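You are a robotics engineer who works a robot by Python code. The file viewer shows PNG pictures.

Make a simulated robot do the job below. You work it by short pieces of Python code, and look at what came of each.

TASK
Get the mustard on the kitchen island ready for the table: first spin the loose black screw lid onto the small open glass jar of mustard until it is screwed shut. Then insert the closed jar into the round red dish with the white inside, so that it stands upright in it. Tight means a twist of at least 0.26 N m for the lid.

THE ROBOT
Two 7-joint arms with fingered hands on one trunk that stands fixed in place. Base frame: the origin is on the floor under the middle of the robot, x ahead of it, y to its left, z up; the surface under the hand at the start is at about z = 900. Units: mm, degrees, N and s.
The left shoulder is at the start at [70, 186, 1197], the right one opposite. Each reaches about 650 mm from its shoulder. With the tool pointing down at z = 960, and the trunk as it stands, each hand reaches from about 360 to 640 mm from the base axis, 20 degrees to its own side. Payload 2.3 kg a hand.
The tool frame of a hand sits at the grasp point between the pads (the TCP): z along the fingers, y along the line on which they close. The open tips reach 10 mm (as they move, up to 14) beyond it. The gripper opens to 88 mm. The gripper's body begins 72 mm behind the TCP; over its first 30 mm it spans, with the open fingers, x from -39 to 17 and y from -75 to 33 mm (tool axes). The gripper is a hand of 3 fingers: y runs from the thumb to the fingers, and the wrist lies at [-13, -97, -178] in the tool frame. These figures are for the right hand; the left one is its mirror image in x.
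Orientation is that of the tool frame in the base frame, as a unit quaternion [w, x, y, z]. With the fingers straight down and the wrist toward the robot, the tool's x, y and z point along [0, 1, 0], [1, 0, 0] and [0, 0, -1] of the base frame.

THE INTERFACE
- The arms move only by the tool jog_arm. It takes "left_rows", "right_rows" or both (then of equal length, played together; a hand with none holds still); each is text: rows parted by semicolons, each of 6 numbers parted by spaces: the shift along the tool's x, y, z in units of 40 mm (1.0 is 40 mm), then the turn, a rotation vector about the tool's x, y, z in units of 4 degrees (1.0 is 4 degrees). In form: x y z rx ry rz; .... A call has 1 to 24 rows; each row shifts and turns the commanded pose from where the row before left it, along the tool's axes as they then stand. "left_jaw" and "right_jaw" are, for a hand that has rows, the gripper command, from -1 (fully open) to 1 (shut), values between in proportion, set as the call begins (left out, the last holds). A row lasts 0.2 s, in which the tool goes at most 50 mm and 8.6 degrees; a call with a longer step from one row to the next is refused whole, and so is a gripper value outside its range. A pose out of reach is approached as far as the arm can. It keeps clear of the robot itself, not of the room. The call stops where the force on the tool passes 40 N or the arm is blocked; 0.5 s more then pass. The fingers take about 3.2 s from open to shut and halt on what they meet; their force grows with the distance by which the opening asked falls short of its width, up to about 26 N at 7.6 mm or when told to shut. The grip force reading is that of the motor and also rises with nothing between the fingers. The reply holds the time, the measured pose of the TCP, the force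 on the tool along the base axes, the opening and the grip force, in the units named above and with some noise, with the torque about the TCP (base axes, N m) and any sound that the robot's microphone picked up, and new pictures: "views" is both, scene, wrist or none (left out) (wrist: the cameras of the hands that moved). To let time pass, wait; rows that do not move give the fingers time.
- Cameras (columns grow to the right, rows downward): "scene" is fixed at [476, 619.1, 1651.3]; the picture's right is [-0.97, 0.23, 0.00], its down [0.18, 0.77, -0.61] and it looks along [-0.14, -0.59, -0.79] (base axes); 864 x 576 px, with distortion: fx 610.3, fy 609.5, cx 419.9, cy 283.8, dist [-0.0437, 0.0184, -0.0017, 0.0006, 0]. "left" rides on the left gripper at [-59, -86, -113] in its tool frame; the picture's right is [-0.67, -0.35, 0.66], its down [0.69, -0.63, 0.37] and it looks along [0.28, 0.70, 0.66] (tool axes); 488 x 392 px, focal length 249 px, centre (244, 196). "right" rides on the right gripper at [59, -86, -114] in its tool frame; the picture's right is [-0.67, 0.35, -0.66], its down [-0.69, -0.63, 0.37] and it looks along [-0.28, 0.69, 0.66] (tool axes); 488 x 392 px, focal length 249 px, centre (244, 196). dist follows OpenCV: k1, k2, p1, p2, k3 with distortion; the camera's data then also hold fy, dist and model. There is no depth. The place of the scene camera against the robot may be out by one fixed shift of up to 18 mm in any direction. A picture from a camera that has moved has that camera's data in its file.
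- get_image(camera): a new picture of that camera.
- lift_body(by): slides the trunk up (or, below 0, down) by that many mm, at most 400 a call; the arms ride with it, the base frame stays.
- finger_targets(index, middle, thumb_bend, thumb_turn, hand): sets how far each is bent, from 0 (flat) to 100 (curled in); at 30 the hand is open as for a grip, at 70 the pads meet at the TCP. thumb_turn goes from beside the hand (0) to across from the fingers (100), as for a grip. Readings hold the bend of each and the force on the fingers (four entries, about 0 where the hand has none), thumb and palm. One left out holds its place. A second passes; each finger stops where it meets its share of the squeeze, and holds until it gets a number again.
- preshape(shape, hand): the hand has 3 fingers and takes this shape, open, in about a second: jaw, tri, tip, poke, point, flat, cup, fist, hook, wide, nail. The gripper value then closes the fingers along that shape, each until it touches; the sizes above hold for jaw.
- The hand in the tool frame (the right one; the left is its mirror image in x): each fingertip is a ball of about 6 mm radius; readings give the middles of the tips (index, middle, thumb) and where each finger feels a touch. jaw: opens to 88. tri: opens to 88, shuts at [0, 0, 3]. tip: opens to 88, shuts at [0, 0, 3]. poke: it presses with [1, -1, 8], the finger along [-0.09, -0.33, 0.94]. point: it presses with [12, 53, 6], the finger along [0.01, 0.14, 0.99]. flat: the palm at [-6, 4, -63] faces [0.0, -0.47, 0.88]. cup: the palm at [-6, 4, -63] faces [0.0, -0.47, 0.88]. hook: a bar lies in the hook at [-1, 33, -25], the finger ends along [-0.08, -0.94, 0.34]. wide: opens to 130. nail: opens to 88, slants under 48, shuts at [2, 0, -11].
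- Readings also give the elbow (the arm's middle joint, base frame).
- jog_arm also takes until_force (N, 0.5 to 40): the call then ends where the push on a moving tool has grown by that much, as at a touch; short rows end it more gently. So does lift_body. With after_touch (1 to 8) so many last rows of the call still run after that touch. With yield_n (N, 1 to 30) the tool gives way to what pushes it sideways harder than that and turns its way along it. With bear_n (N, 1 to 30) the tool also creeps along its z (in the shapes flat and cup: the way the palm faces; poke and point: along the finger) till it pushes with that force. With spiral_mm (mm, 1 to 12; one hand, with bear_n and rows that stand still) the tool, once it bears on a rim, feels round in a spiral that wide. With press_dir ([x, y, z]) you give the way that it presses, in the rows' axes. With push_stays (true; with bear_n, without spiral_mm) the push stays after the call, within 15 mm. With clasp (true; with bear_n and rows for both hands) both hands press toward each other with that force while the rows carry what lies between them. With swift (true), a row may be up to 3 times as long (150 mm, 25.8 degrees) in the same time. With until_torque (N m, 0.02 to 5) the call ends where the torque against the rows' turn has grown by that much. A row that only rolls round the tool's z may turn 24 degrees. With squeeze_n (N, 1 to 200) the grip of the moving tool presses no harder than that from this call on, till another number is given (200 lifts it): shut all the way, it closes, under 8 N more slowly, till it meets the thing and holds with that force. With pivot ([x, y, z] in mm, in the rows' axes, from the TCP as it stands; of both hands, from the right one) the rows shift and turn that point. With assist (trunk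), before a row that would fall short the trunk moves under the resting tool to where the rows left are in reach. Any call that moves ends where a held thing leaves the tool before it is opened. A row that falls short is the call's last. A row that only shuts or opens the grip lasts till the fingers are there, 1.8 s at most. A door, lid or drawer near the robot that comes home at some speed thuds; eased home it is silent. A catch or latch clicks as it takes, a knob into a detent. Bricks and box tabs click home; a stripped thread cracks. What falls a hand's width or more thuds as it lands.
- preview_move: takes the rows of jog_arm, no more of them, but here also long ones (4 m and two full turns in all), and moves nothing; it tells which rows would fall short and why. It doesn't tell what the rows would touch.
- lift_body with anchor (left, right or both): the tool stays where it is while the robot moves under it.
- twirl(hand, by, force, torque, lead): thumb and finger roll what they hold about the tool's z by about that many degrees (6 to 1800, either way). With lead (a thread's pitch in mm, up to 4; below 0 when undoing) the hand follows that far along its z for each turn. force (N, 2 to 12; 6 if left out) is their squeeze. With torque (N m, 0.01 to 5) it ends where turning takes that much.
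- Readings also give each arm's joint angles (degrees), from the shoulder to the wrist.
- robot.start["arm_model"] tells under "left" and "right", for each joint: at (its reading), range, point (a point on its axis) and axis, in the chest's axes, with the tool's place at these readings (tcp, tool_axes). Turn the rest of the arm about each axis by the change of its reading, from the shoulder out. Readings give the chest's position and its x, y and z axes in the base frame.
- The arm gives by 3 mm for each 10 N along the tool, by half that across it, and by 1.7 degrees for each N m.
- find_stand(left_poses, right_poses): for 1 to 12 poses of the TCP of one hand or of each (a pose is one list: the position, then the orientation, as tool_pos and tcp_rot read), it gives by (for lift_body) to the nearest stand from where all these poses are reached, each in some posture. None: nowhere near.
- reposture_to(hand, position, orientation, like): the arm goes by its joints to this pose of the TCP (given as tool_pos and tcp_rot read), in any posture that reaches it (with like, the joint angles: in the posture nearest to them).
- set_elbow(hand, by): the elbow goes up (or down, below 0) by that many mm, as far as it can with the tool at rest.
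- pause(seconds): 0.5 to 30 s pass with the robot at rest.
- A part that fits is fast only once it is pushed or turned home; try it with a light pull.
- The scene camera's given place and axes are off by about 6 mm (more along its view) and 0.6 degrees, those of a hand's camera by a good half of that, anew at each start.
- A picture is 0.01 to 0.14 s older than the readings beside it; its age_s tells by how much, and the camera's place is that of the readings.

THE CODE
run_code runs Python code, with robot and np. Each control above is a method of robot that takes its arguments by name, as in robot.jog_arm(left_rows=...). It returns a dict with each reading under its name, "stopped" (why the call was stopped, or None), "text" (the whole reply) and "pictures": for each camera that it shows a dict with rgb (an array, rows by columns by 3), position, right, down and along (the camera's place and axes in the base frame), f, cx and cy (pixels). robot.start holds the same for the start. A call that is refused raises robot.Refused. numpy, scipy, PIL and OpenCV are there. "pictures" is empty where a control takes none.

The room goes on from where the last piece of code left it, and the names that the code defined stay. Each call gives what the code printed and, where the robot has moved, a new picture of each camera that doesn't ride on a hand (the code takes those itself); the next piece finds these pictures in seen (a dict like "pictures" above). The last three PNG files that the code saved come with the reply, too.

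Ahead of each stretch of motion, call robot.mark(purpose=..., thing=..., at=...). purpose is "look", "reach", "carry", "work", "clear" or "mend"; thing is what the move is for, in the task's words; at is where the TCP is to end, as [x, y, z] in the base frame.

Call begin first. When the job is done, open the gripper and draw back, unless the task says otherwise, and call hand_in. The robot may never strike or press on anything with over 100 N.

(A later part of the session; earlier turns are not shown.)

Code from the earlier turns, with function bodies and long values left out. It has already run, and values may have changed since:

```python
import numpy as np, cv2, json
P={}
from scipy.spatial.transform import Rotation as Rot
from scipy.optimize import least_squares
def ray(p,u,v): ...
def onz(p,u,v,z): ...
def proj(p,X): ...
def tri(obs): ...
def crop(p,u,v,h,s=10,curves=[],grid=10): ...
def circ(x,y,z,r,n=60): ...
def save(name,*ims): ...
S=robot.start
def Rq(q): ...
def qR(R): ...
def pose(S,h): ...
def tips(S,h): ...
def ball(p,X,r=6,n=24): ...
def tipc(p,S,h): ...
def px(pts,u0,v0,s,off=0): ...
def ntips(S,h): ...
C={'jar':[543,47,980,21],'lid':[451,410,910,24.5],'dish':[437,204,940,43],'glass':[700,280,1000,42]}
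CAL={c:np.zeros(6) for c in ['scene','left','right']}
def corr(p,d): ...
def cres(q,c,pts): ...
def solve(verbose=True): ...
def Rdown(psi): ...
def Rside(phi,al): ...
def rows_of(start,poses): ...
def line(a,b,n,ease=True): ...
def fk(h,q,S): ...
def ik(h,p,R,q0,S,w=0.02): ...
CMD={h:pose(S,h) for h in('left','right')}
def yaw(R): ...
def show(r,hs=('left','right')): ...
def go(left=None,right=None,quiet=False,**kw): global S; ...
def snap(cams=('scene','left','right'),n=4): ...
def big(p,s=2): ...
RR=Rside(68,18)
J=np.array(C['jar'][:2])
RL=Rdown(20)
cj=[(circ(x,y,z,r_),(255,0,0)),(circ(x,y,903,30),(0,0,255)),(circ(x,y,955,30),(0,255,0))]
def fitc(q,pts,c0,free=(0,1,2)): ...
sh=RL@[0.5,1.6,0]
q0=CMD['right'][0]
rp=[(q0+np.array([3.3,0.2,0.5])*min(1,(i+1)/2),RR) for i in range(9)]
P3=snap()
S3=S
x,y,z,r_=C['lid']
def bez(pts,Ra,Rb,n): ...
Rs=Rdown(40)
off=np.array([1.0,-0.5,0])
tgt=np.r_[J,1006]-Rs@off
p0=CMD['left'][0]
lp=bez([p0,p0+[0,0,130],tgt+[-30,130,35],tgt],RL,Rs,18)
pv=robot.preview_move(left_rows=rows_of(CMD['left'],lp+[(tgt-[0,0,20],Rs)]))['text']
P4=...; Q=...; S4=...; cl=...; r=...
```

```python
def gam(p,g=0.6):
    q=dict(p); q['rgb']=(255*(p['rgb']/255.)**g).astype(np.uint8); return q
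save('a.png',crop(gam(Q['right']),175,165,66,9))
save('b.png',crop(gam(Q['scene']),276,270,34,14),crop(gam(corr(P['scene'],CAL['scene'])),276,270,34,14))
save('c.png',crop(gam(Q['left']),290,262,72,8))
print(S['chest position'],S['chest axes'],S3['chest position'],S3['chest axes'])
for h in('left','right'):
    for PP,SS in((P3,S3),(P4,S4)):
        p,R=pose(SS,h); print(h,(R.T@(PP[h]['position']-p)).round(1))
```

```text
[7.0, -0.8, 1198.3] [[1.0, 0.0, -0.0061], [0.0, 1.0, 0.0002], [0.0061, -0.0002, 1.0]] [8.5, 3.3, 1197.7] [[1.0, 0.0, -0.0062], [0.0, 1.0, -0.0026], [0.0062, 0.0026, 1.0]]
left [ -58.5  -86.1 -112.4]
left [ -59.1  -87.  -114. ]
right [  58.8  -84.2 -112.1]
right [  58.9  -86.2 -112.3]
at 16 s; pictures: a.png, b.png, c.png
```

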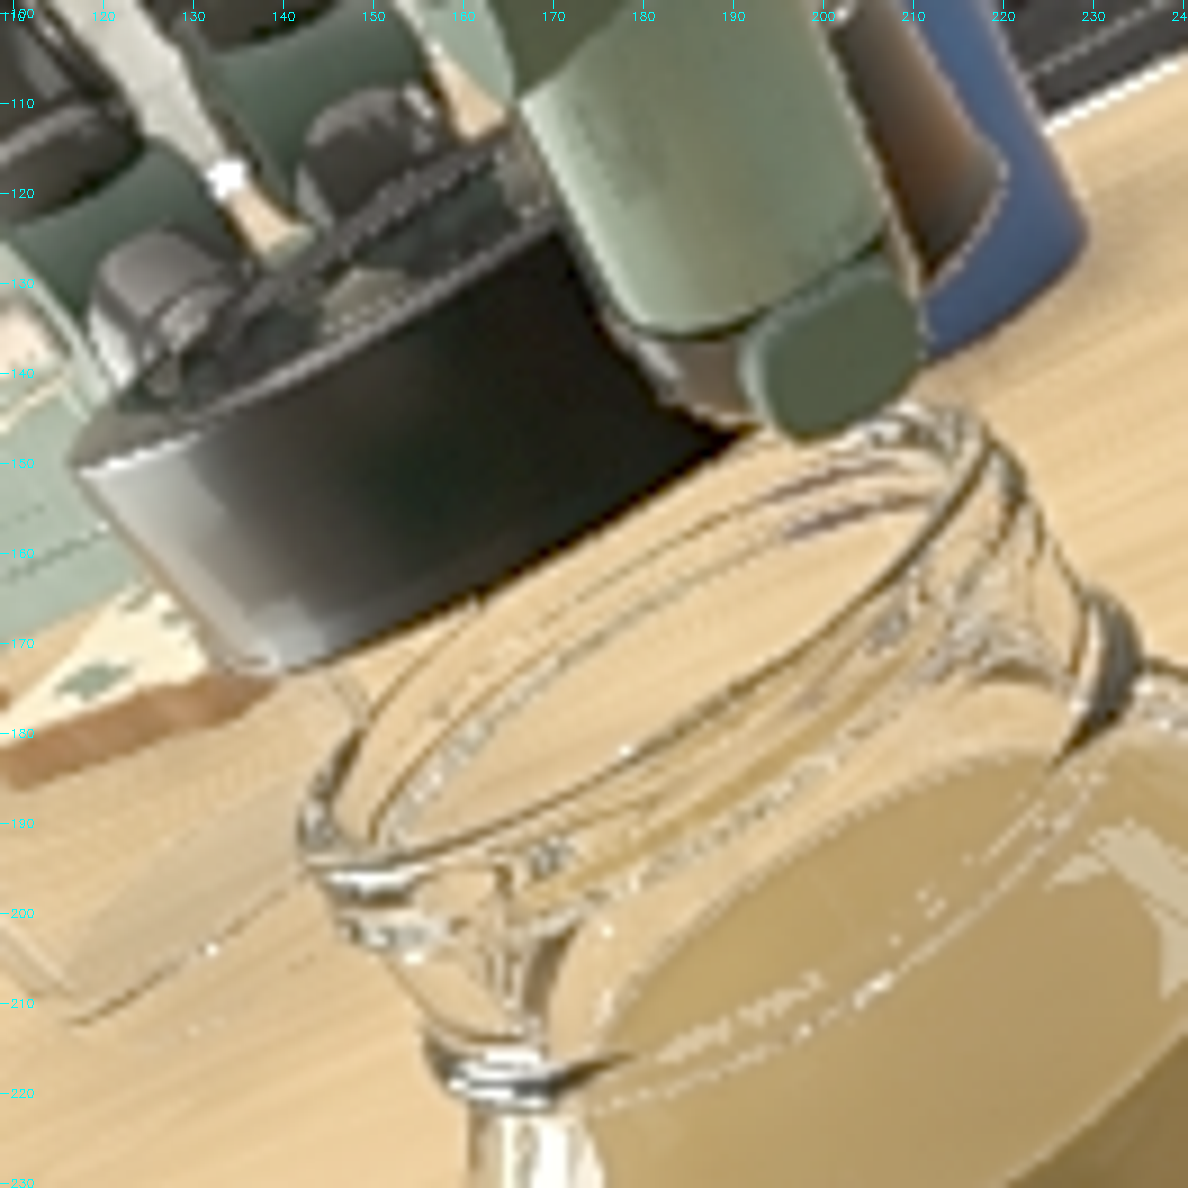

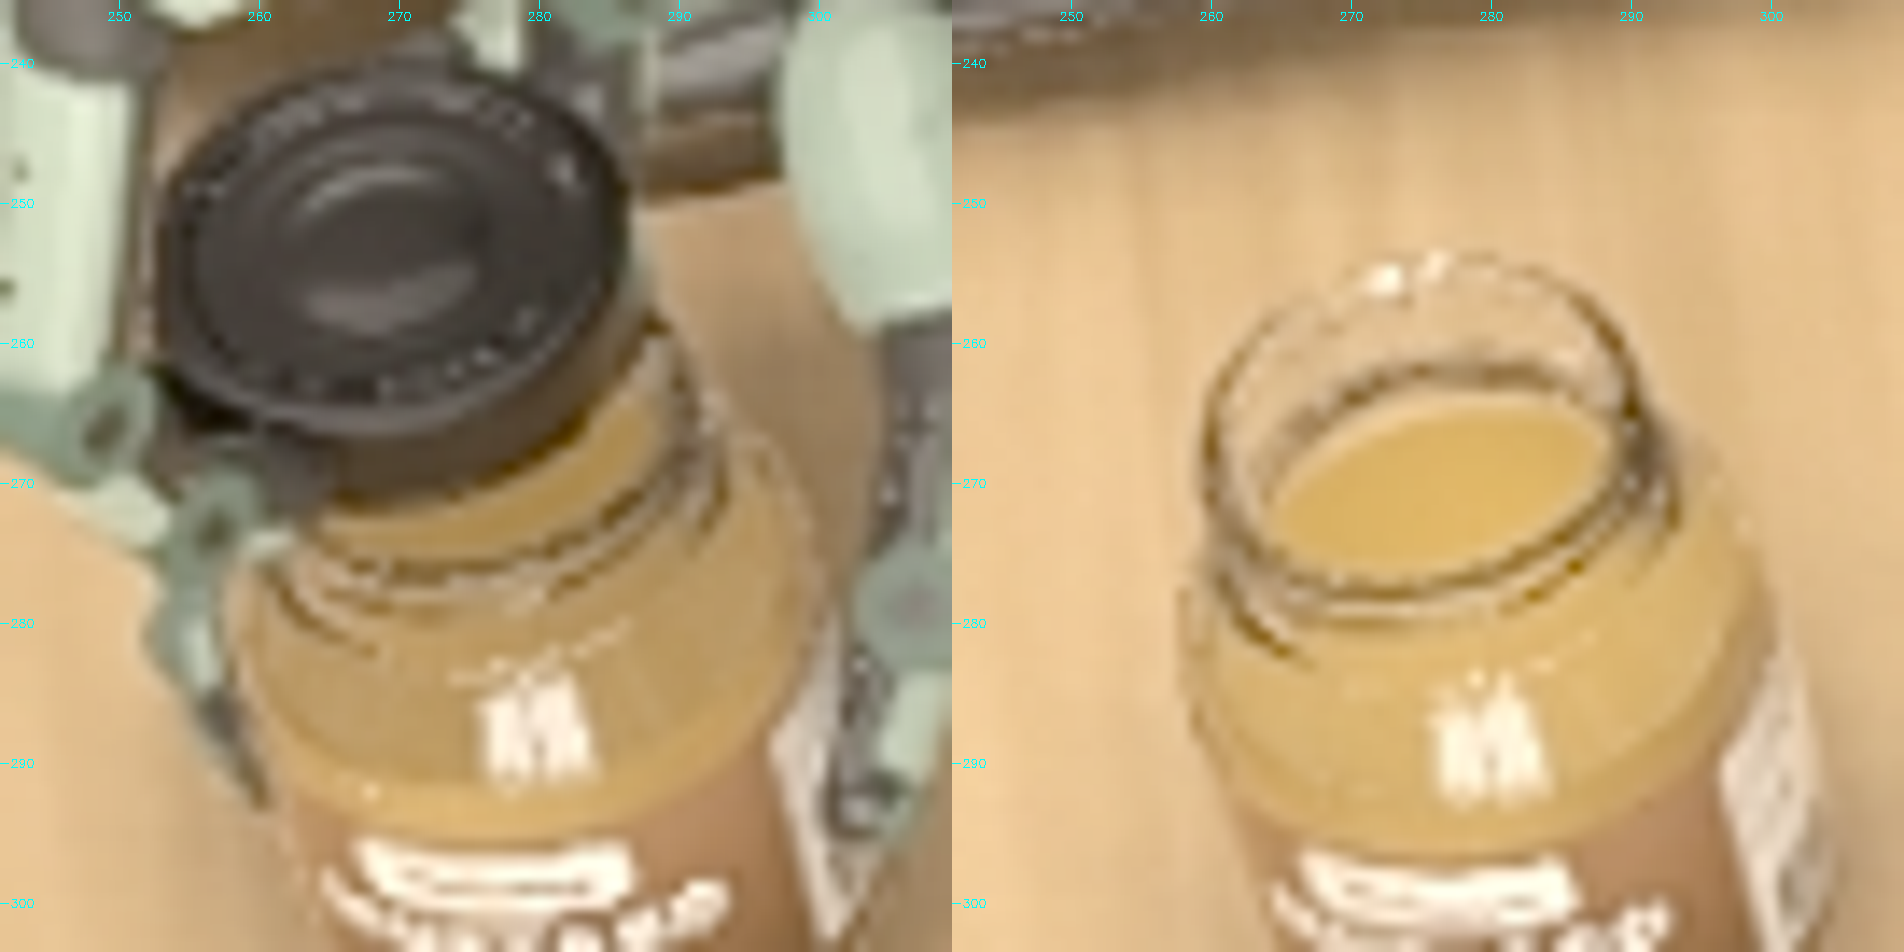

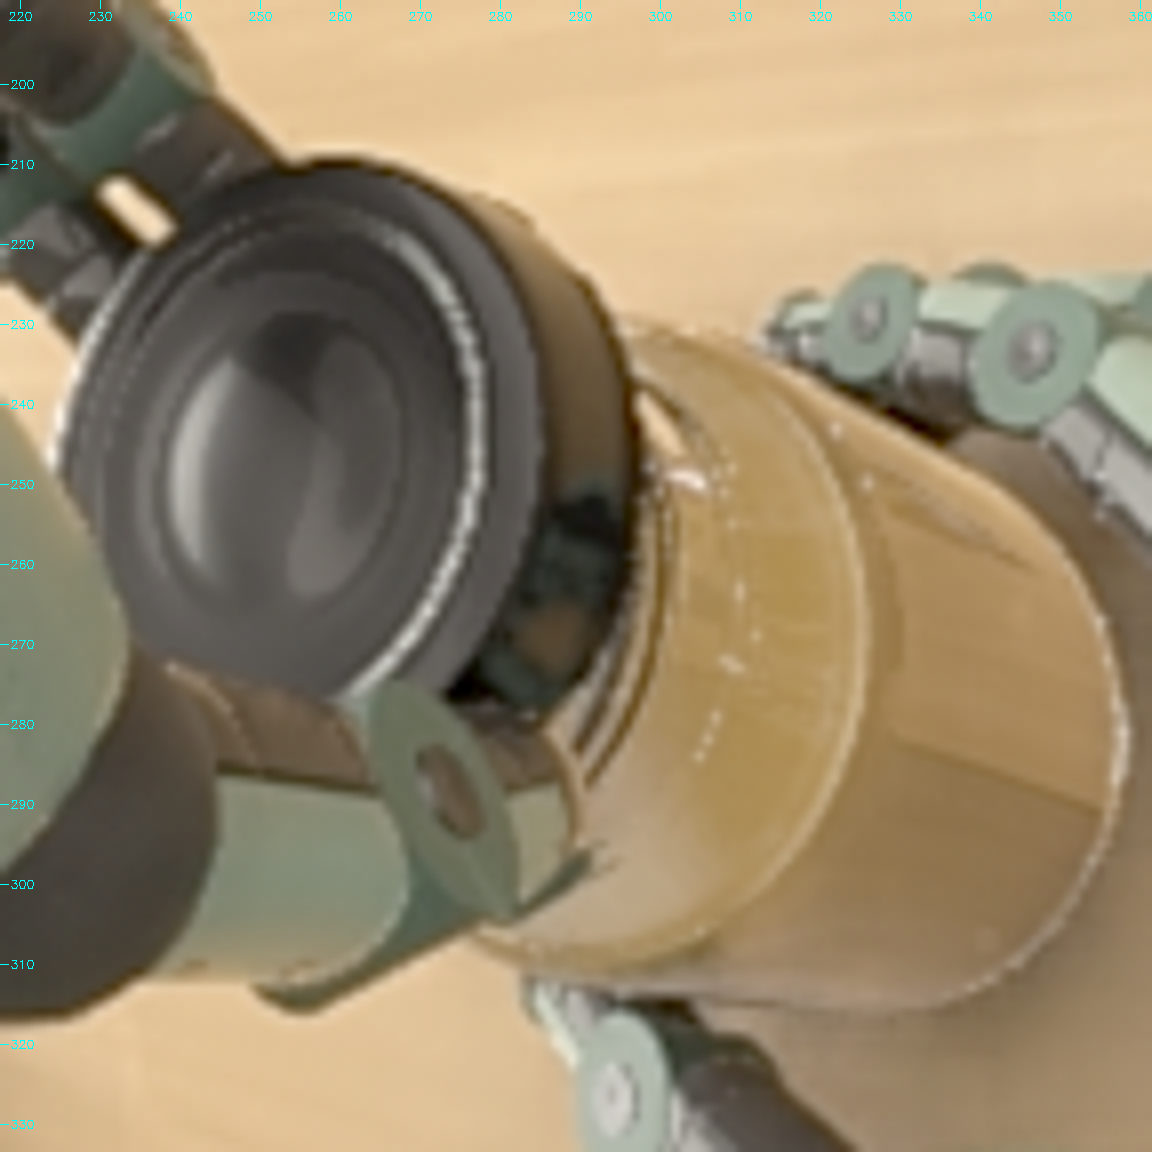

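```python
O=[('right','rim',px([(315,825),(340,760),(400,685),(470,615),(900,412),(960,418),(985,445),(930,525),(850,605),(740,690),(620,762),(500,822),(390,860),(330,858)],109,99,9)),
('right','top',px([(72,455),(95,478),(190,448),(290,395),(420,322),(550,238),(110,405),(240,285),(340,215),(480,135)],109,99,9)),
('right','bot',px([(225,665),(280,672),(370,647),(470,600),(600,525),(740,440)],109,99,9)),
('right','mus',px([(600,1020),(650,960),(750,880),(870,800),(1000,750),(1010,1183),(1100,1120),(1185,1030)],109,99,9)),
('scene','top',px([(430,65),(550,95),(615,160),(628,230),(590,325),(490,405),(380,437),(270,425),(180,365),(155,270),(185,175),(290,95)],242,236,14)),
('scene','bot',px([(340,512),(420,510),(510,480),(580,430),(635,355)],242,236,14)),
('scene','rim',px([(330,555),(420,576),(520,565),(600,525),(660,475),(688,410),(665,335)],242,236,14)),
('left','top',px([(340,157),(440,185),(510,280),(547,420),(535,540),(490,650),(450,700),(55,440),(85,335),(150,245),(240,180)],218,190,8)),
('left','bot',px([(510,208),(590,285),(630,380),(640,470),(630,570),(590,665)],218,190,8)),
('left','mus',px([(700,345),(770,385),(830,470),(862,600),(845,750),(780,865),(690,930),(590,950)],218,190,8))]
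def res3(q,X,pts):
    E=proj(q,X); n_=len(E); ctr=E.mean(0); out=[]
    for t in pts:
        i=np.argmin(((E-t)**2).sum(1)); tg=E[(i+1)%n_]-E[i-1]; n=np.array([tg[1],-tg[0]])/np.linalg.norm(tg)
        if n@(E[i]-ctr)<0:n=-n
        out.append(n@(t-E[i]))
    return np.array(out)
nm='jx jy jz jr mz mr dx dy lz lr lh lrb tx ty'.split()
def shapes(x):
    jx,jy,jz,jr,mz,mr,dx,dy,lz,lr,lh,lrb,tx,ty=x[:14]; T=Rot.from_rotvec(np.radians([tx,ty,0])).as_matrix(); c=np.array([jx+dx,jy+dy,lz])
    return {'rim':circ(jx,jy,jz,jr,240),'mus':circ(jx,jy,mz,mr,240),'top':c+circ(0,0,lh,lr,240)@T.T,'bot':c+circ(0,0,0,lrb,240)@T.T}
def cams(x):
    o={}
    for i,c in enumerate(('scene','left','right')):
        o[c]=dict(Q[c]); o[c]['position']=Q[c]['position']+x[14+3*i:17+3*i]
    return o
def f(x):
    sh=shapes(x); cm=cams(x)
    return np.concatenate([res3(cm[c],sh[n],pts)/(0.35 if c=='scene' else 0.6) for c,n,pts in O]+[x[14:17]/2,x[17:20]/0.7,x[20:23]/1.5])
s=least_squares(f,np.r_[545.5,43,983.4,21.6,958,27,1,-1,994,24,12,24.4,0,0,np.zeros(9)],x_scale='jac')
sd=np.sqrt(np.diag(np.linalg.inv(s.jac.T@s.jac)))
print(s.cost,len(s.fun)); print({n:(round(v,2),round(e,2)) for n,v,e in zip(nm,s.x.tolist(),sd.tolist())}); print(s.x[14:].round(1))
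X4=s.x; sh=shapes(X4); cm=cams(X4); cv=[(v[::4],(255,0,0)) for v in sh.values()]
save('a.png',crop(gam(cm['right']),175,165,64,5,cv),crop(gam(cm['scene']),276,270,32,10,cv),crop(gam(cm['left']),290,262,80,4,cv))
```

```text
37.80708833022807 96
{'jx': (543.53, 0.65), 'jy': (42.05, 0.71), 'jz': (985.91, 0.21), 'jr': (21.26, 0.16), 'mz': (957.89, 0.33), 'mr': (26.98, 0.19), 'dx': (3.8, 0.23), 'dy': (-3.66, 0.25), 'lz': (997.16, 0.03), 'lr': (23.85, 0.12), 'lh': (11.41, 0.19), 'lrb': (24.34, 0.24), 'tx': (-0.6, 0.34), 'ty': (-2.05, 0.29)}
[-1.2 -1.2  2.3  0.2  0.  -1.  -0.4  0.6  3.2]
at 16 s; pictures: a.png
```

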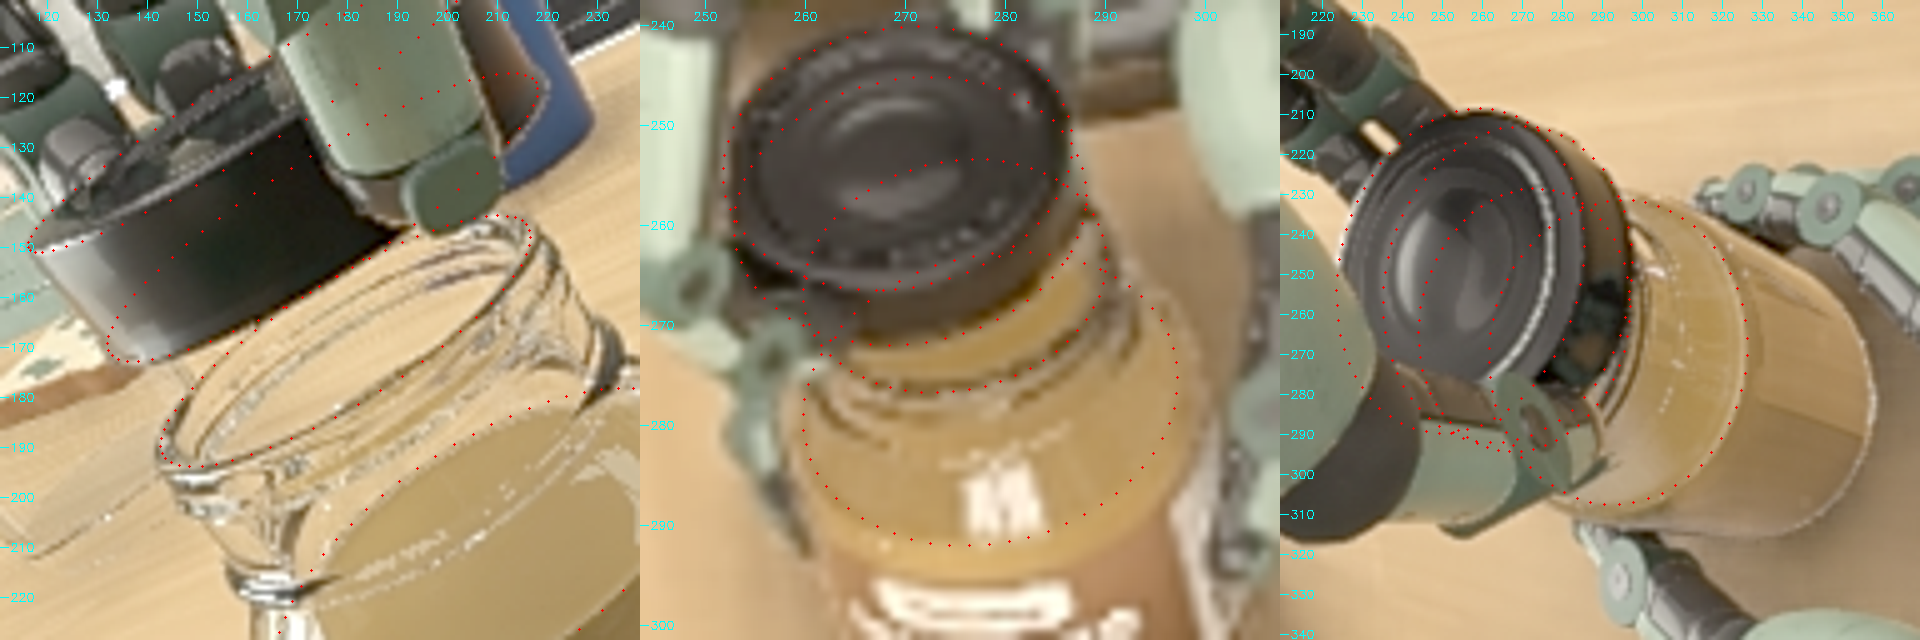

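```python
def res3(q,X,pts):
    E=proj(q,X); A=E; B=np.roll(E,-1,0); D=B-A; out=[]
    area=np.sign(np.sum(A[:,0]*B[:,1]-A[:,1]*B[:,0]))
    for t in pts:
        u=np.clip(((t-A)*D).sum(1)/(D*D).sum(1),0,1); V=t-(A+u[:,None]*D); d=np.linalg.norm(V,axis=1); i=np.argmin(d)
        out.append(d[i]*np.sign(-area*(D[i,0]*V[i,1]-D[i,1]*V[i,0])))
    return np.array(out)
for lab,keep,ts in[('all',lambda c,n:True,5),('all level',lambda c,n:True,.01),('no mus',lambda c,n:n!='mus',5),('no mus level',lambda c,n:n!='mus',.01),('no scene',lambda c,n:c!='scene',5),('no left',lambda c,n:c!='left',5)]:
    def f(x):
        sh=shapes(x); cm=cams(x)
        return np.concatenate([res3(cm[c],sh[n],pts)/(0.35 if c=='scene' else 0.6) for c,n,pts in O if keep(c,n)]+[x[14:17]/2,x[17:20]/0.7,x[20:23]/1.5,x[12:14]/ts,(x[4:6]-[958,27])/10])
    s=least_squares(lambda d:f(X4+d),np.zeros(23),jac='3-point',diff_step=None); x=X4+s.x
    print(lab,round(s.cost,1),{n:round(v,1) for n,v in zip(nm,x.tolist())},x[14:].round(1))
    if lab=='all': X4b=x
p,R=pose(S,'left'); cm=cams(X4b)
print('lid bottom centre in tool',R.T@(np.array([X4b[0]+X4b[6],X4b[1]+X4b[7],X4b[8]])-X4b[17:20]-P4['left']['position'])+[-58.4,-86.6,-113.5])
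```

```text
all 37.9 {'jx': 543.5, 'jy': 42.1, 'jz': 985.9, 'jr': 21.3, 'mz': 957.9, 'mr': 27.0, 'dx': 3.8, 'dy': -3.7, 'lz': 997.2, 'lr': 23.8, 'lh': 11.4, 'lrb': 24.3, 'tx': -0.6, 'ty': -2.0} [-1.2 -1.2  2.3  0.2  0.  -1.  -0.4  0.6  3.2]
all level 64.0 {'jx': 543.6, 'jy': 42.1, 'jz': 986.3, 'jr': 21.3, 'mz': 958.2, 'mr': 27.1, 'dx': 3.4, 'dy': -3.6, 'lz': 996.9, 'lr': 24.0, 'lh': 11.6, 'lrb': 24.3, 'tx': 0.0, 'ty': -0.0} [-1.2 -1.2  2.3  0.3  0.  -1.1 -0.6  0.6  3.7]
no mus 31.9 {'jx': 543.7, 'jy': 41.8, 'jz': 985.6, 'jr': 21.4, 'mz': 958.0, 'mr': 27.0, 'dx': 3.8, 'dy': -3.3, 'lz': 996.9, 'lr': 23.8, 'lh': 11.5, 'lrb': 24.2, 'tx': -0.6, 'ty': -2.2} [-1.  -1.1  2.1  0.3  0.1 -0.9 -1.   0.1  3.1]
no mus level 59.4 {'jx': 543.6, 'jy': 42.3, 'jz': 986.1, 'jr': 21.3, 'mz': 958.0, 'mr': 27.0, 'dx': 3.4, 'dy': -3.7, 'lz': 996.7, 'lr': 24.0, 'lh': 11.6, 'lrb': 24.4, 'tx': 0.0, 'ty': -0.0} [-1.1 -1.   2.1  0.2 -0.1 -1.  -0.1  1.   3.4]
no scene 21.5 {'jx': 544.1, 'jy': 43.5, 'jz': 984.5, 'jr': 21.5, 'mz': 956.0, 'mr': 27.5, 'dx': 3.5, 'dy': -4.1, 'lz': 996.1, 'lr': 24.5, 'lh': 11.5, 'lrb': 25.0, 'tx': -1.2, 'ty': -2.2} [ 0.   0.   0.   0.4 -0.3 -0.5 -1.8  1.3  2.4]
no left 21.4 {'jx': 545.5, 'jy': 42.2, 'jz': 982.3, 'jr': 21.6, 'mz': 953.8, 'mr': 27.2, 'dx': 3.7, 'dy': -2.9, 'lz': 993.6, 'lr': 23.6, 'lh': 11.8, 'lrb': 23.8, 'tx': -1.1, 'ty': -2.3} [ 0.6  0.2 -0.2  0.   0.   0.  -0.3 -0.1  0.2]
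lid bottom centre in tool [-0.77361773 -1.7607191   8.16552256]
at 16 s; pictures: none, as the robot has not moved
```

```python
LO=np.array([0.3,-1.0,9.5]) # lid bottom centre in tool
p,R=pose(S,'left'); CMD['left']=(p,Rs)
c=p+Rs@LO
Rt=Rot.from_rotvec(np.radians([0.6,1.8,0])).as_matrix()@Rs
c1=c+[-3.7,3.5,-8]
r=go(line(CMD['left'],(c1-Rt@LO,Rt),3))
P5=snap(); S5=S
Q={c:corr(P5[c],CAL[c]) for c in P5}
save('a.png',crop(gam(Q['right']),180,175,66,9))
save('b.png',crop(gam(Q['scene']),276,270,32,14),crop(gam(Q['left']),282,262,64,7))
```

```text
t 16.9 stopped: None
  left_touch [[-5.3, 23.8, 3.5], [8.2, 23.3, 3.6], [0.0, -26.0, 2.1]]
  right_touch [[4.1, 26.8, 4.7], [-9.0, 27.2, 4.1], [0.0, -32.0, -0.6]]
  left joints allow a turn about the tool's z of [100.0, 0.0]
  left [544.8  42.7 997.1] yaw 40.2 z [-0.032  0.008 -0.999] cmd err [ 0.4 -1.6 -0.7] F [-0.3, -0.1, -0.4] T [0.0, -0.01, 0.05] w 38.6 g 22.0
     ff [13.5, 8.5, 0.0, 0.0, 21.9, 0.0] tips [[-5.3, 27.4, 3.3], [9.4, 26.4, 3.0], [-0.1, -28.9, 3.0]] q [101.7, -22.5, 21.0, 28.8, -55.0, -66.5, 84.4]
  right [544.8  40.9 930.2] yaw -21.9 z [ 0.353  0.883 -0.309] cmd err [ 0.3 -1.9 -1.6] F [0.7, 0.7, 0.8] T [0.01, -0.01, 0.0] w 50.3 g 21.8
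     ff [14.4, 7.6, 0.0, 0.0, 22.4, 0.1] tips [[3.6, 29.6, 3.2], [-9.4, 30.5, 3.5], [-0.2, -35.0, 2.9]] q [85.4, -8.9, 14.4, 63.7, -21.8, 50.3, 72.5]
at 17 s; pictures: scene, a.png, b.png
```

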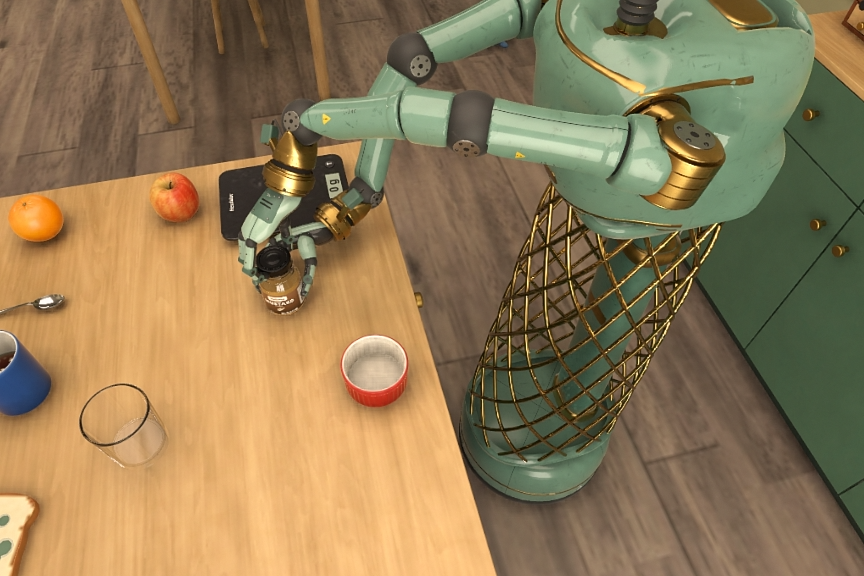

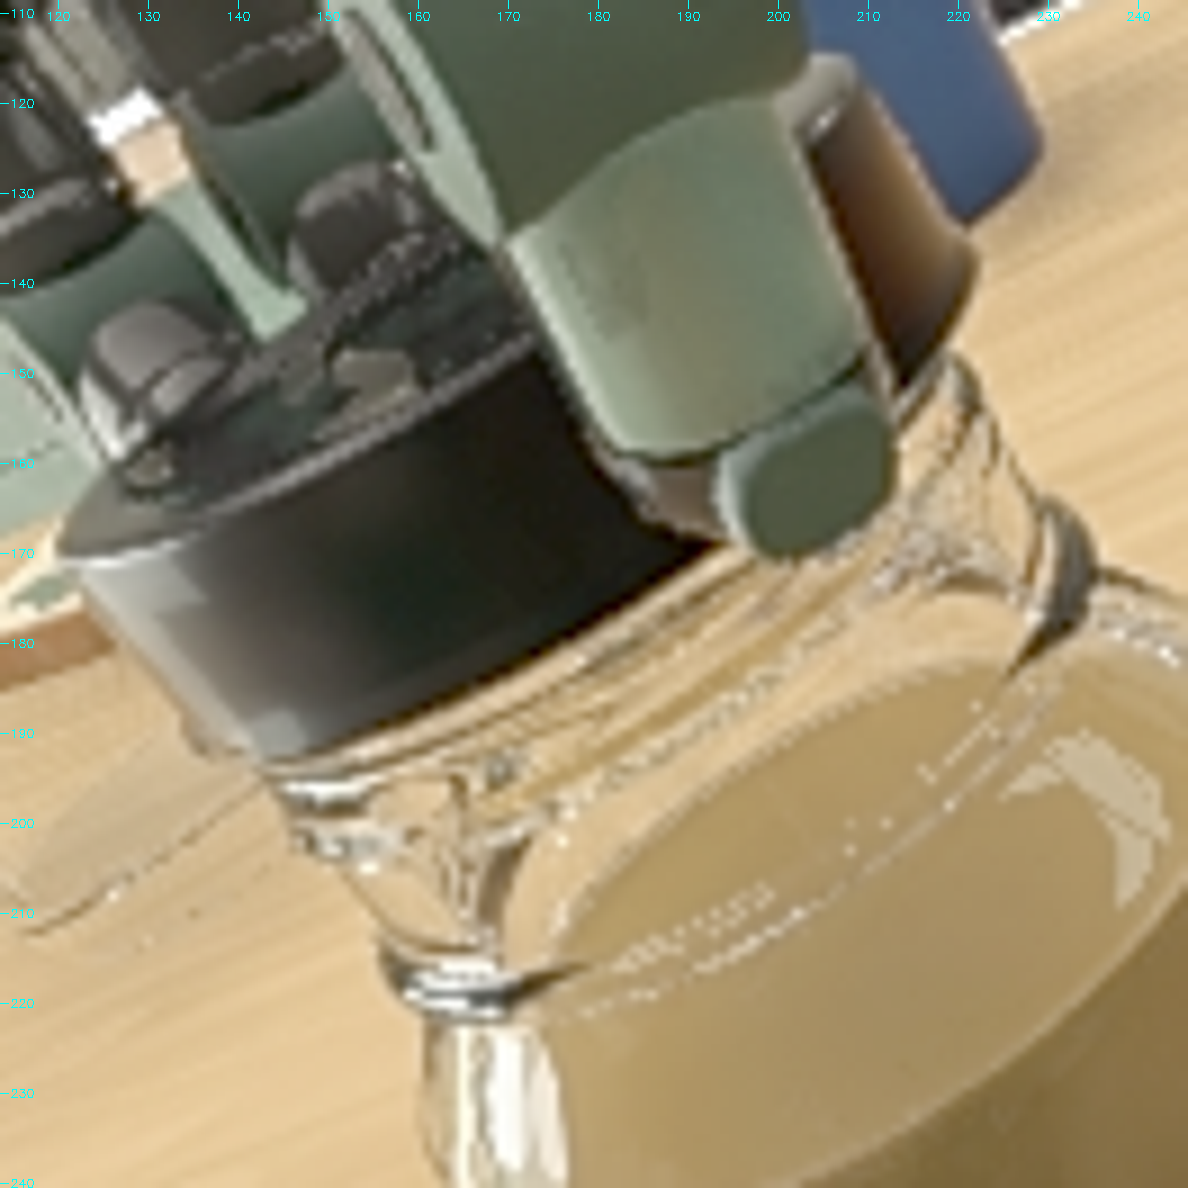

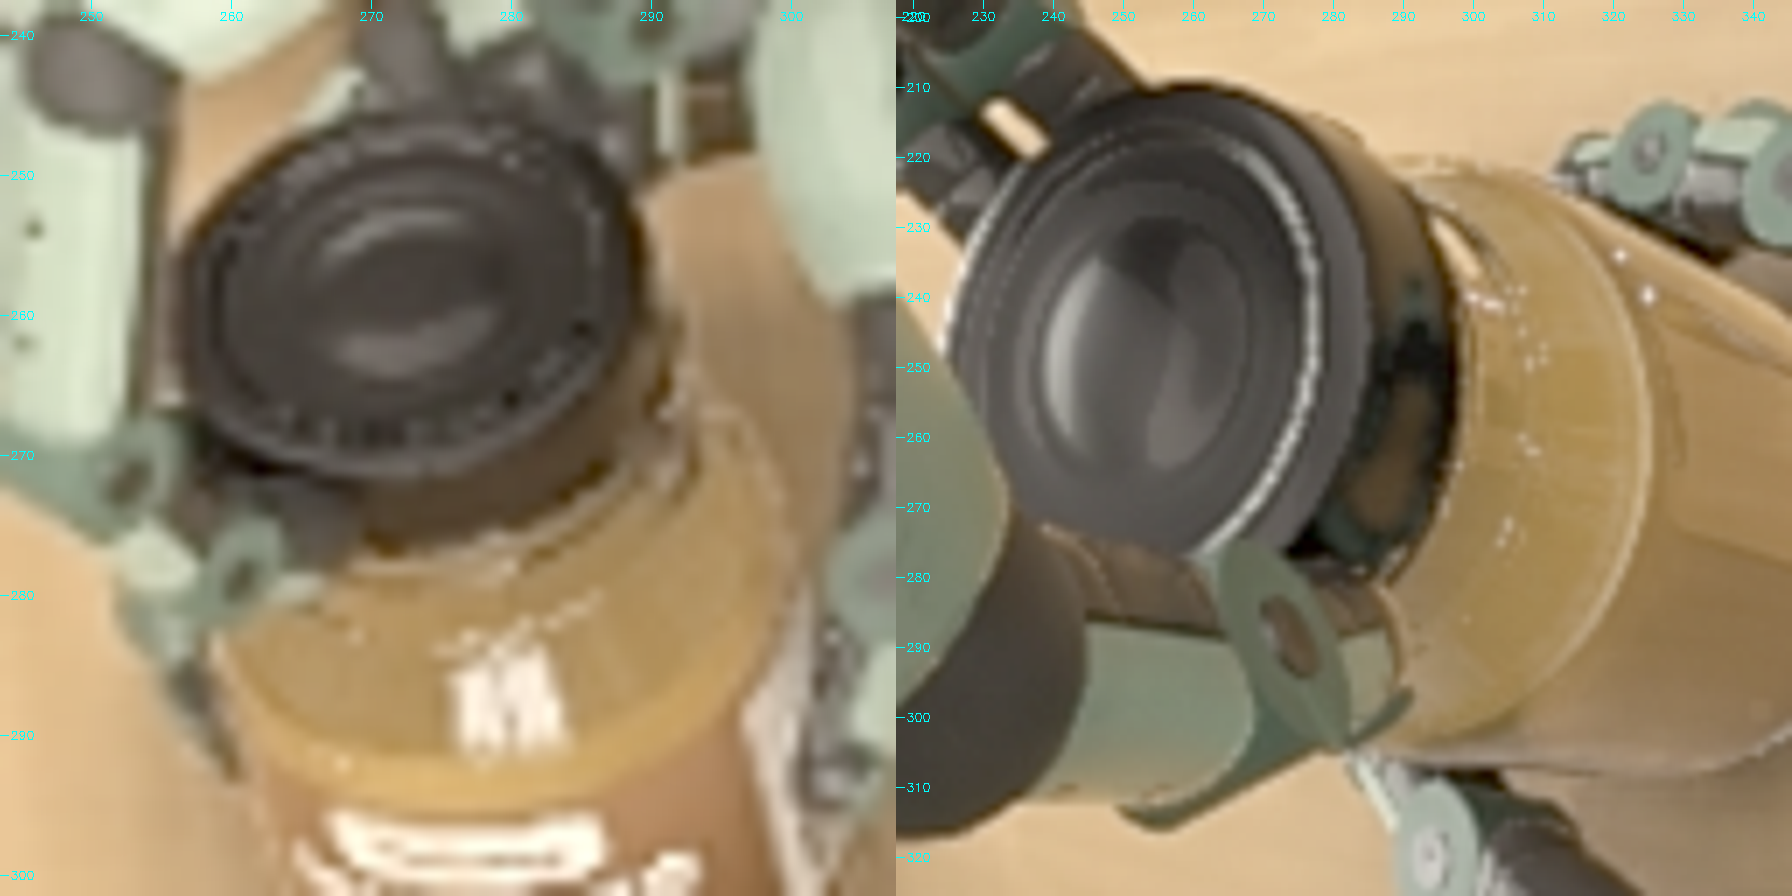

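```python
Q4={c:corr(P4[c],CAL[c]) for c in P4}
FC={}
for i,c in enumerate(('scene','left','right')):
    FC[c]=dict(Q4[c]); FC[c]['position']=Q4[c]['position']+X4b[14+3*i:17+3*i]
O5=[('right','top',px([(58,535),(80,560),(180,535),(290,480),(420,410),(535,340),(100,480),(220,370),(330,290),(440,220)],114,109,9)),
('right','bot',px([(200,752),(290,762),(380,738),(480,692),(600,620),(710,550)],114,109,9)),
('scene','top',px([(450,108),(560,135),(625,200),(644,275),(605,365),(500,450),(390,478),(290,466),(200,410),(175,320),(205,225),(310,138)],244,238,14))]
def lidfit(Ob,z0):
    def mk(d):
        x=X4b.copy(); x[[6,7,8,12,13]]=d; return x
    s=least_squares(lambda d:np.concatenate([res3(FC[c],shapes(mk(d))[n],pts)/(0.35 if c=='scene' else .6) for c,n,pts in Ob]),[0,0,z0,0,0],jac='3-point')
    return s.x,s.cost
d,cost=lidfit(O5,989); print(d.round(2),cost,'gap',d[2]-X4b[2])
if np.hypot(d[0],d[1])<2:
    p0,Rt=CMD['left']; sh=np.array([-d[0],-d[1],0])
    lp=[(p0+sh-[0,0,1.2*(i+1)],Rt) for i in range(11)]
    r=go(lp,until_force=2.5)
    P6=snap(); S6=S
    Q={c:corr(P6[c],CAL[c]) for c in P6}
    save('a.png',crop(gam(Q['right']),180,175,66,9))
```

```text
[ 3.4000e-01 -4.2000e-01  9.8896e+02 -4.7000e-01  1.4000e-01] 22.264690619241225 gap 3.0427251221210554
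t 19.2 stopped: stopped in row 9 (left hand): the force on the tool changed by as much as was asked; the commanded pose now lies on the row's line, as far along as the tool got
  left_touch [[-3.6, 23.4, 3.5], [7.6, 21.5, 2.7], [-1.1, -26.2, 1.4]]
  right_touch [[4.3, 28.1, 4.0], [-9.0, 26.6, 4.6], [-0.4, -30.3, -0.3]]
  left joints allow a turn about the tool's z of [90.0, 0.0]
  stopped in row 9 (left hand) the force on the tool changed by as much as was asked; the commanded pose now lies on the row's line, as far along as the tool got
  left [545.2  44.1 988.8] yaw 40.2 z [-0.03   0.007 -1.   ] cmd err [0. 0. 0.] F [-1.6, 0.3, 2.2] T [0.07, -0.08, -0.01] w 38.6 g 22.3
     ff [13.4, 8.7, 0.0, 0.1, 22.3, 0.1] tips [[-3.5, 25.9, 3.9], [9.5, 25.2, 3.2], [-0.1, -28.9, 3.0]] q [99.8, -22.7, 20.3, 27.4, -55.4, -66.0, 84.6]
  right [544.8  40.6 930.3] yaw -22.0 z [ 0.353  0.883 -0.31 ] cmd err [ 0.3 -2.2 -1.5] F [0.6, 0.8, 0.2] T [0.0, 0.03, 0.02] w 49.6 g 22.0
     ff [14.8, 8.2, 0.0, 0.0, 21.9, 0.0] tips [[3.6, 29.6, 3.2], [-9.4, 30.5, 3.5], [0.9, -34.2, 2.4]] q [85.4, -8.9, 14.4, 63.5, -22.0, 50.1, 72.7]
at 19 s; pictures: scene, a.png
```

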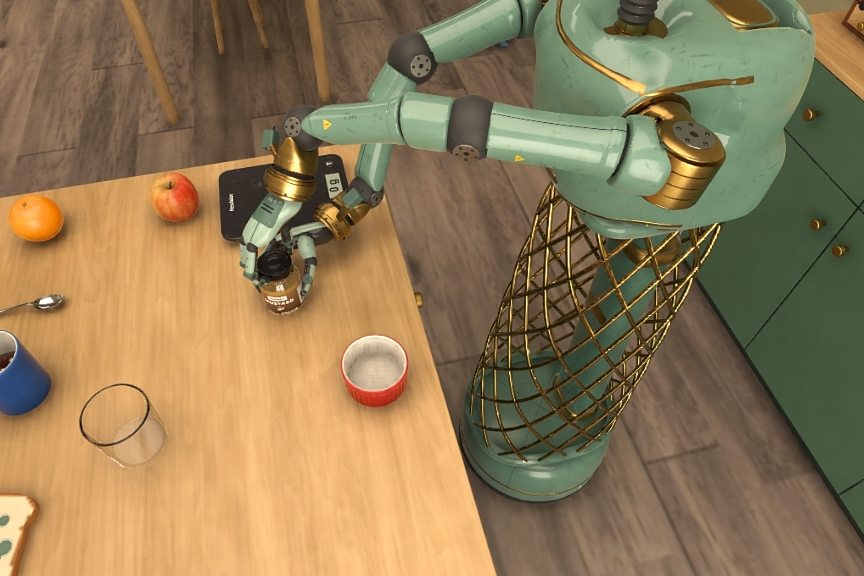

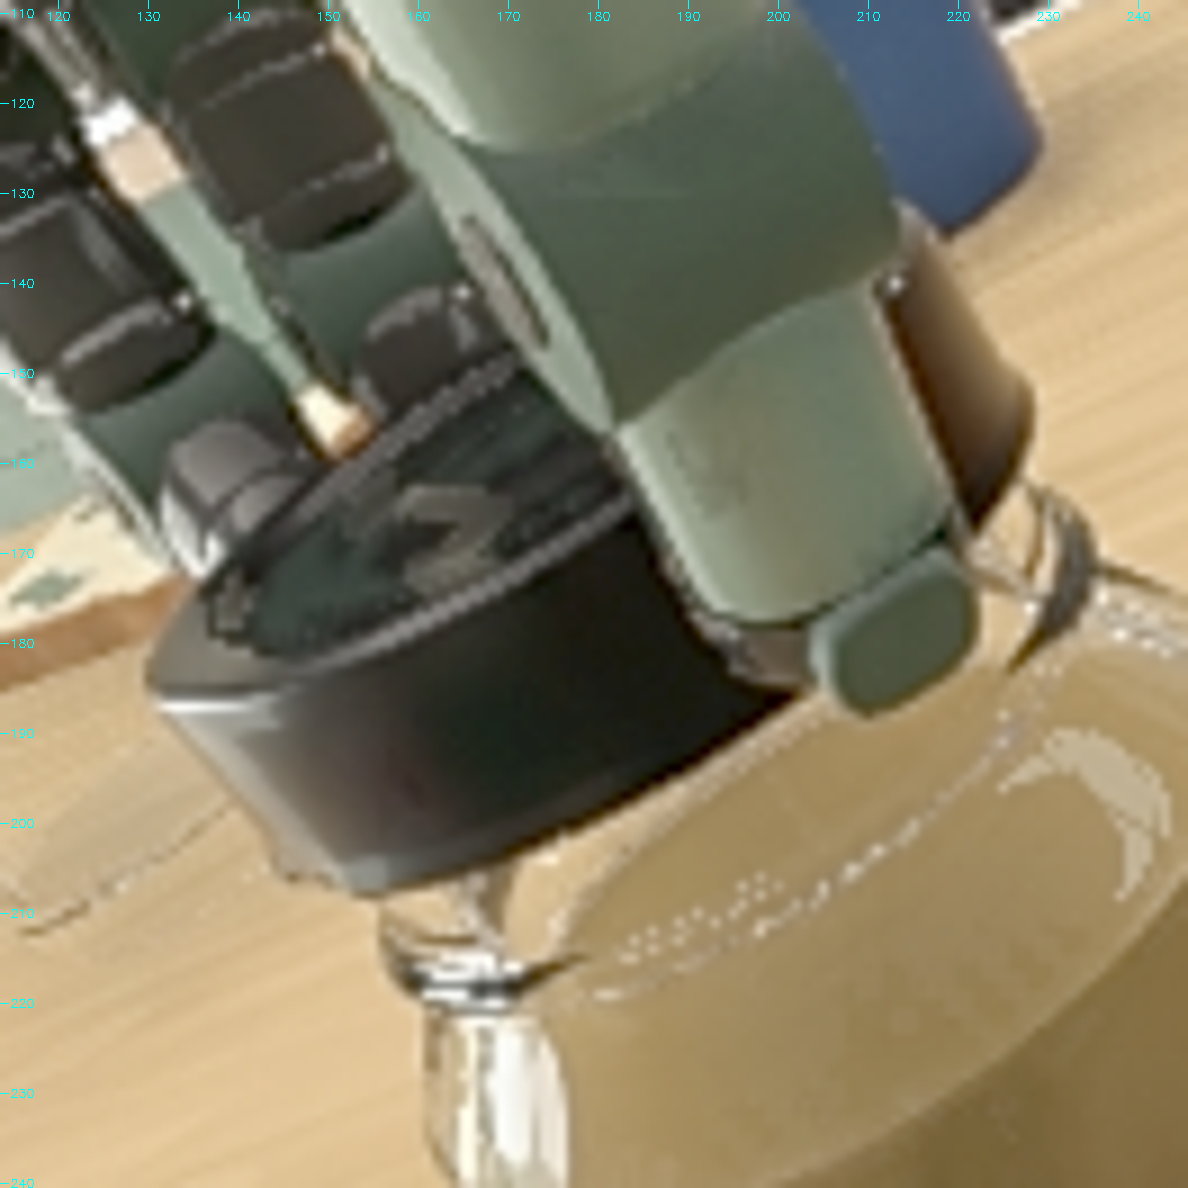

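```python
O6=[('right','top',px([(148,680),(170,706),(270,694),(380,650),(500,585),(630,505),(185,605),(290,495),(400,415),(510,350)],114,109,9)),
('right','bot',px([(290,880),(370,897),(460,875),(560,832),(680,768),(800,695)],114,109,9))]
d,cost=lidfit(O6,981); print(d.round(2),cost,'depth',d[2]-X4b[2])
def turn(start,deg,n,lo,dz=0):
    p,R=start; c=p+R@lo; out=[]
    for i in range(1,n+1):
        Rn=Rot.from_euler('z',deg*i/n,degrees=True).as_matrix()@R
        out.append((c+[0,0,dz*i/n]-Rn@lo,Rn))
    return out
for deg in(-90,-100,-108):
    print(deg,robot.preview_move(left_rows=rows_of(CMD['left'],turn(CMD['left'],deg,14,LO,-1)))['text'])
save('a.png',crop(gam(Q['scene']),276,270,32,14),crop(gam(Q['left']),282,262,64,7))
```

```text
[-3.8100e+00 -2.5200e+00  9.8182e+02 -1.0900e+00  7.5000e-01] 1.8951716998696115 depth -4.097538074766703
-90 every row is in reach
left fingertips at the last pose, as now bent (base frame): [[554.0, 24.0, 984.0], [564.0, 33.0, 984.0], [522.0, 68.0, 985.0]]
-100 every row is in reach
left fingertips at the last pose, as now bent (base frame): [[550.0, 22.0, 984.0], [561.0, 29.0, 984.0], [526.0, 71.0, 985.0]]
-108 every row is in reach
left fingertips at the last pose, as now bent (base frame): [[546.0, 19.0, 984.0], [559.0, 26.0, 984.0], [529.0, 72.0, 985.0]]
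at 19 s; pictures: scene, a.png
```

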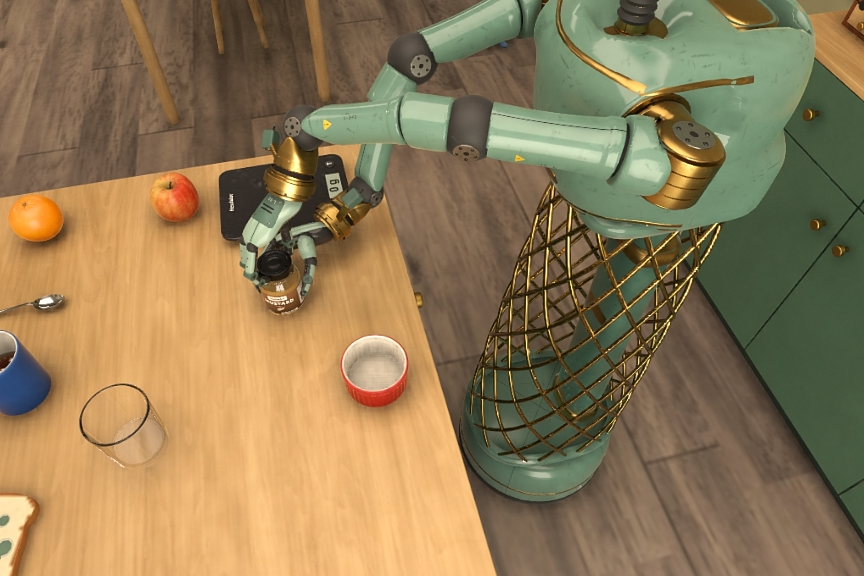

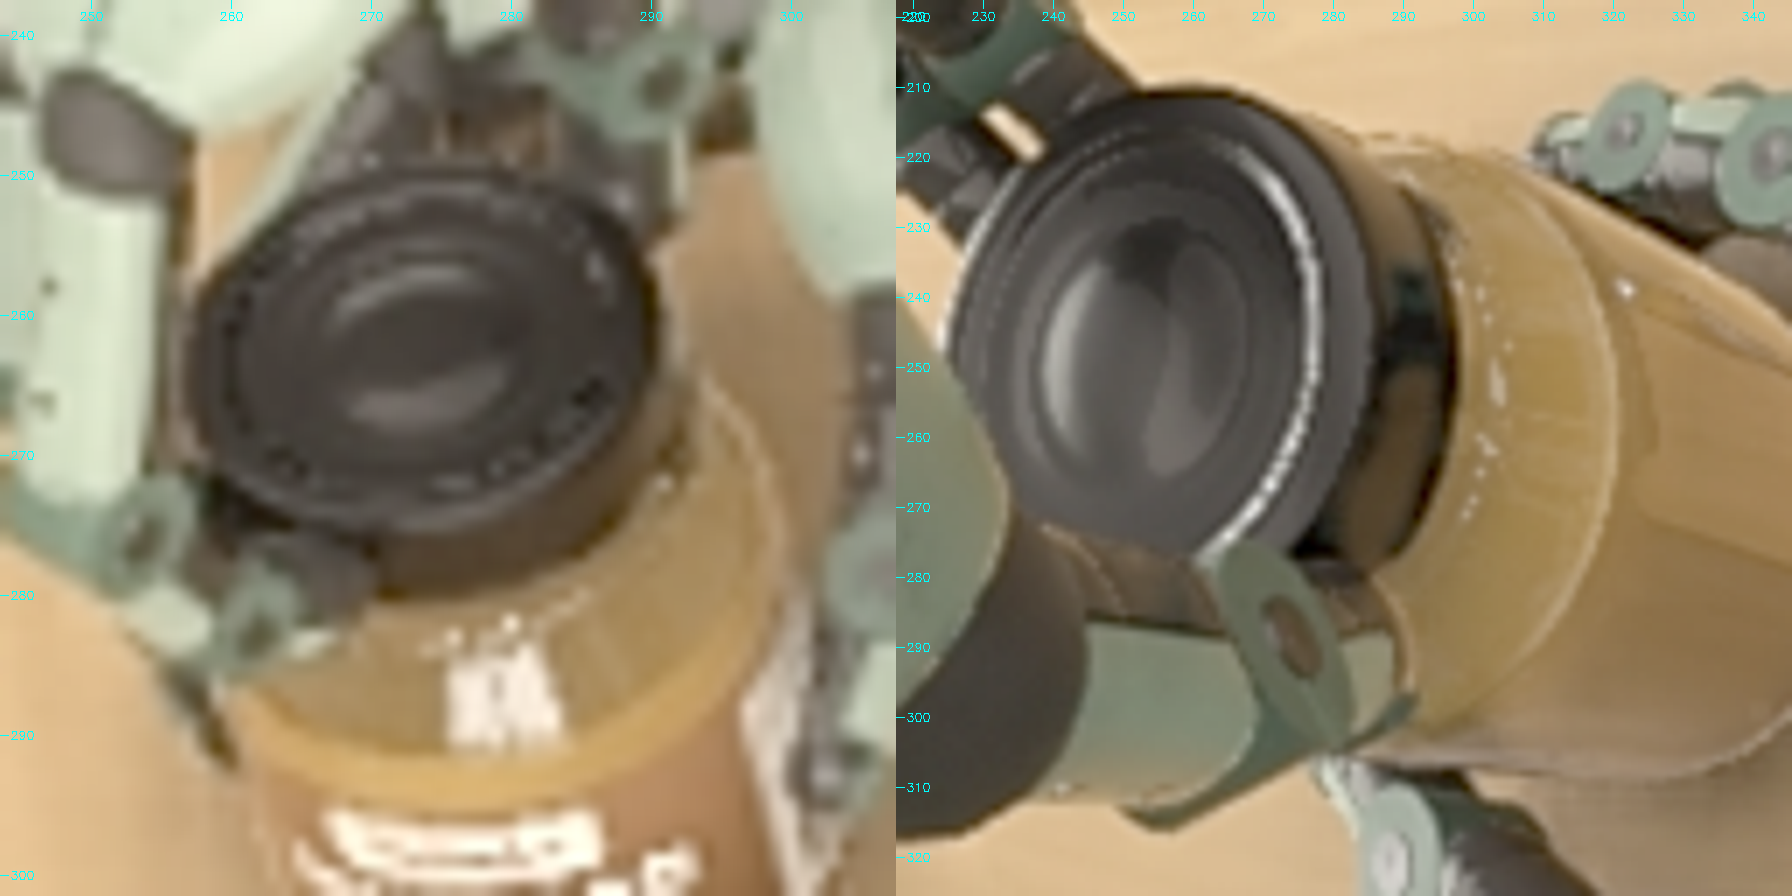

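```python
LO=np.array([0.1,-1.1,9.5])
CMD['left']=(np.array([544.9,43.6,988.8]),Rt)
robot.mark(purpose='work',thing='black screw lid',at=[545.,43.6,986.])
r=go(turn(CMD['left'],-98,12,LO,-0.7),bear_n=4,until_torque=0.4)
P7=snap(); S7=S
def look(PP,name='a.png'):
    Qq={c:corr(PP[c],CAL[c]) for c in PP}
    save(name,crop(gam(Qq['right']),190,205,80,5),crop(gam(Qq['scene']),278,275,50,8))
look(P7); save('b.png',big(P7['left']))
```

```text
t 22.1 stopped: None
  left_touch [[-3.8, 22.8, 2.3], [7.7, 22.2, 2.9], [0.6, -25.9, 1.5]]
  right_touch [[3.6, 27.0, 3.2], [-9.5, 26.9, 4.1], [0.1, -32.2, 0.1]]
  left joints allow a turn about the tool's z of [0.0, -100.0]
  left [543.7  42.6 987.7] yaw -58.1 z [ 0.021  0.023 -1.   ] cmd err [0. 0. 0.] F [-0.2, -0.9, 3.8] T [-0.1, -0.03, 0.03] w 38.1 g 21.9
     ff [13.3, 9.1, 0.1, 0.1, 22.0, 0.0] tips [[-4.4, 26.8, 3.1], [9.7, 26.3, 3.0], [1.2, -29.3, 2.1]] q [93.5, 10.7, 67.9, 41.8, -49.8, -46.9, -40.5]
  right [544.7  41.2 930.2] yaw -22.0 z [ 0.355  0.882 -0.31 ] cmd err [ 0.2 -1.6 -1.6] F [-0.1, 0.3, 0.3] T [-0.02, -0.05, -0.06] w 49.2 g 21.7
     ff [14.8, 8.4, 0.1, 0.0, 22.7, 0.0] tips [[3.6, 29.6, 3.2], [-9.3, 29.8, 3.1], [0.0, -34.8, 1.1]] q [85.3, -9.0, 14.4, 63.5, -21.7, 50.2, 72.5]
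at 22 s; pictures: scene, a.png, b.png
```

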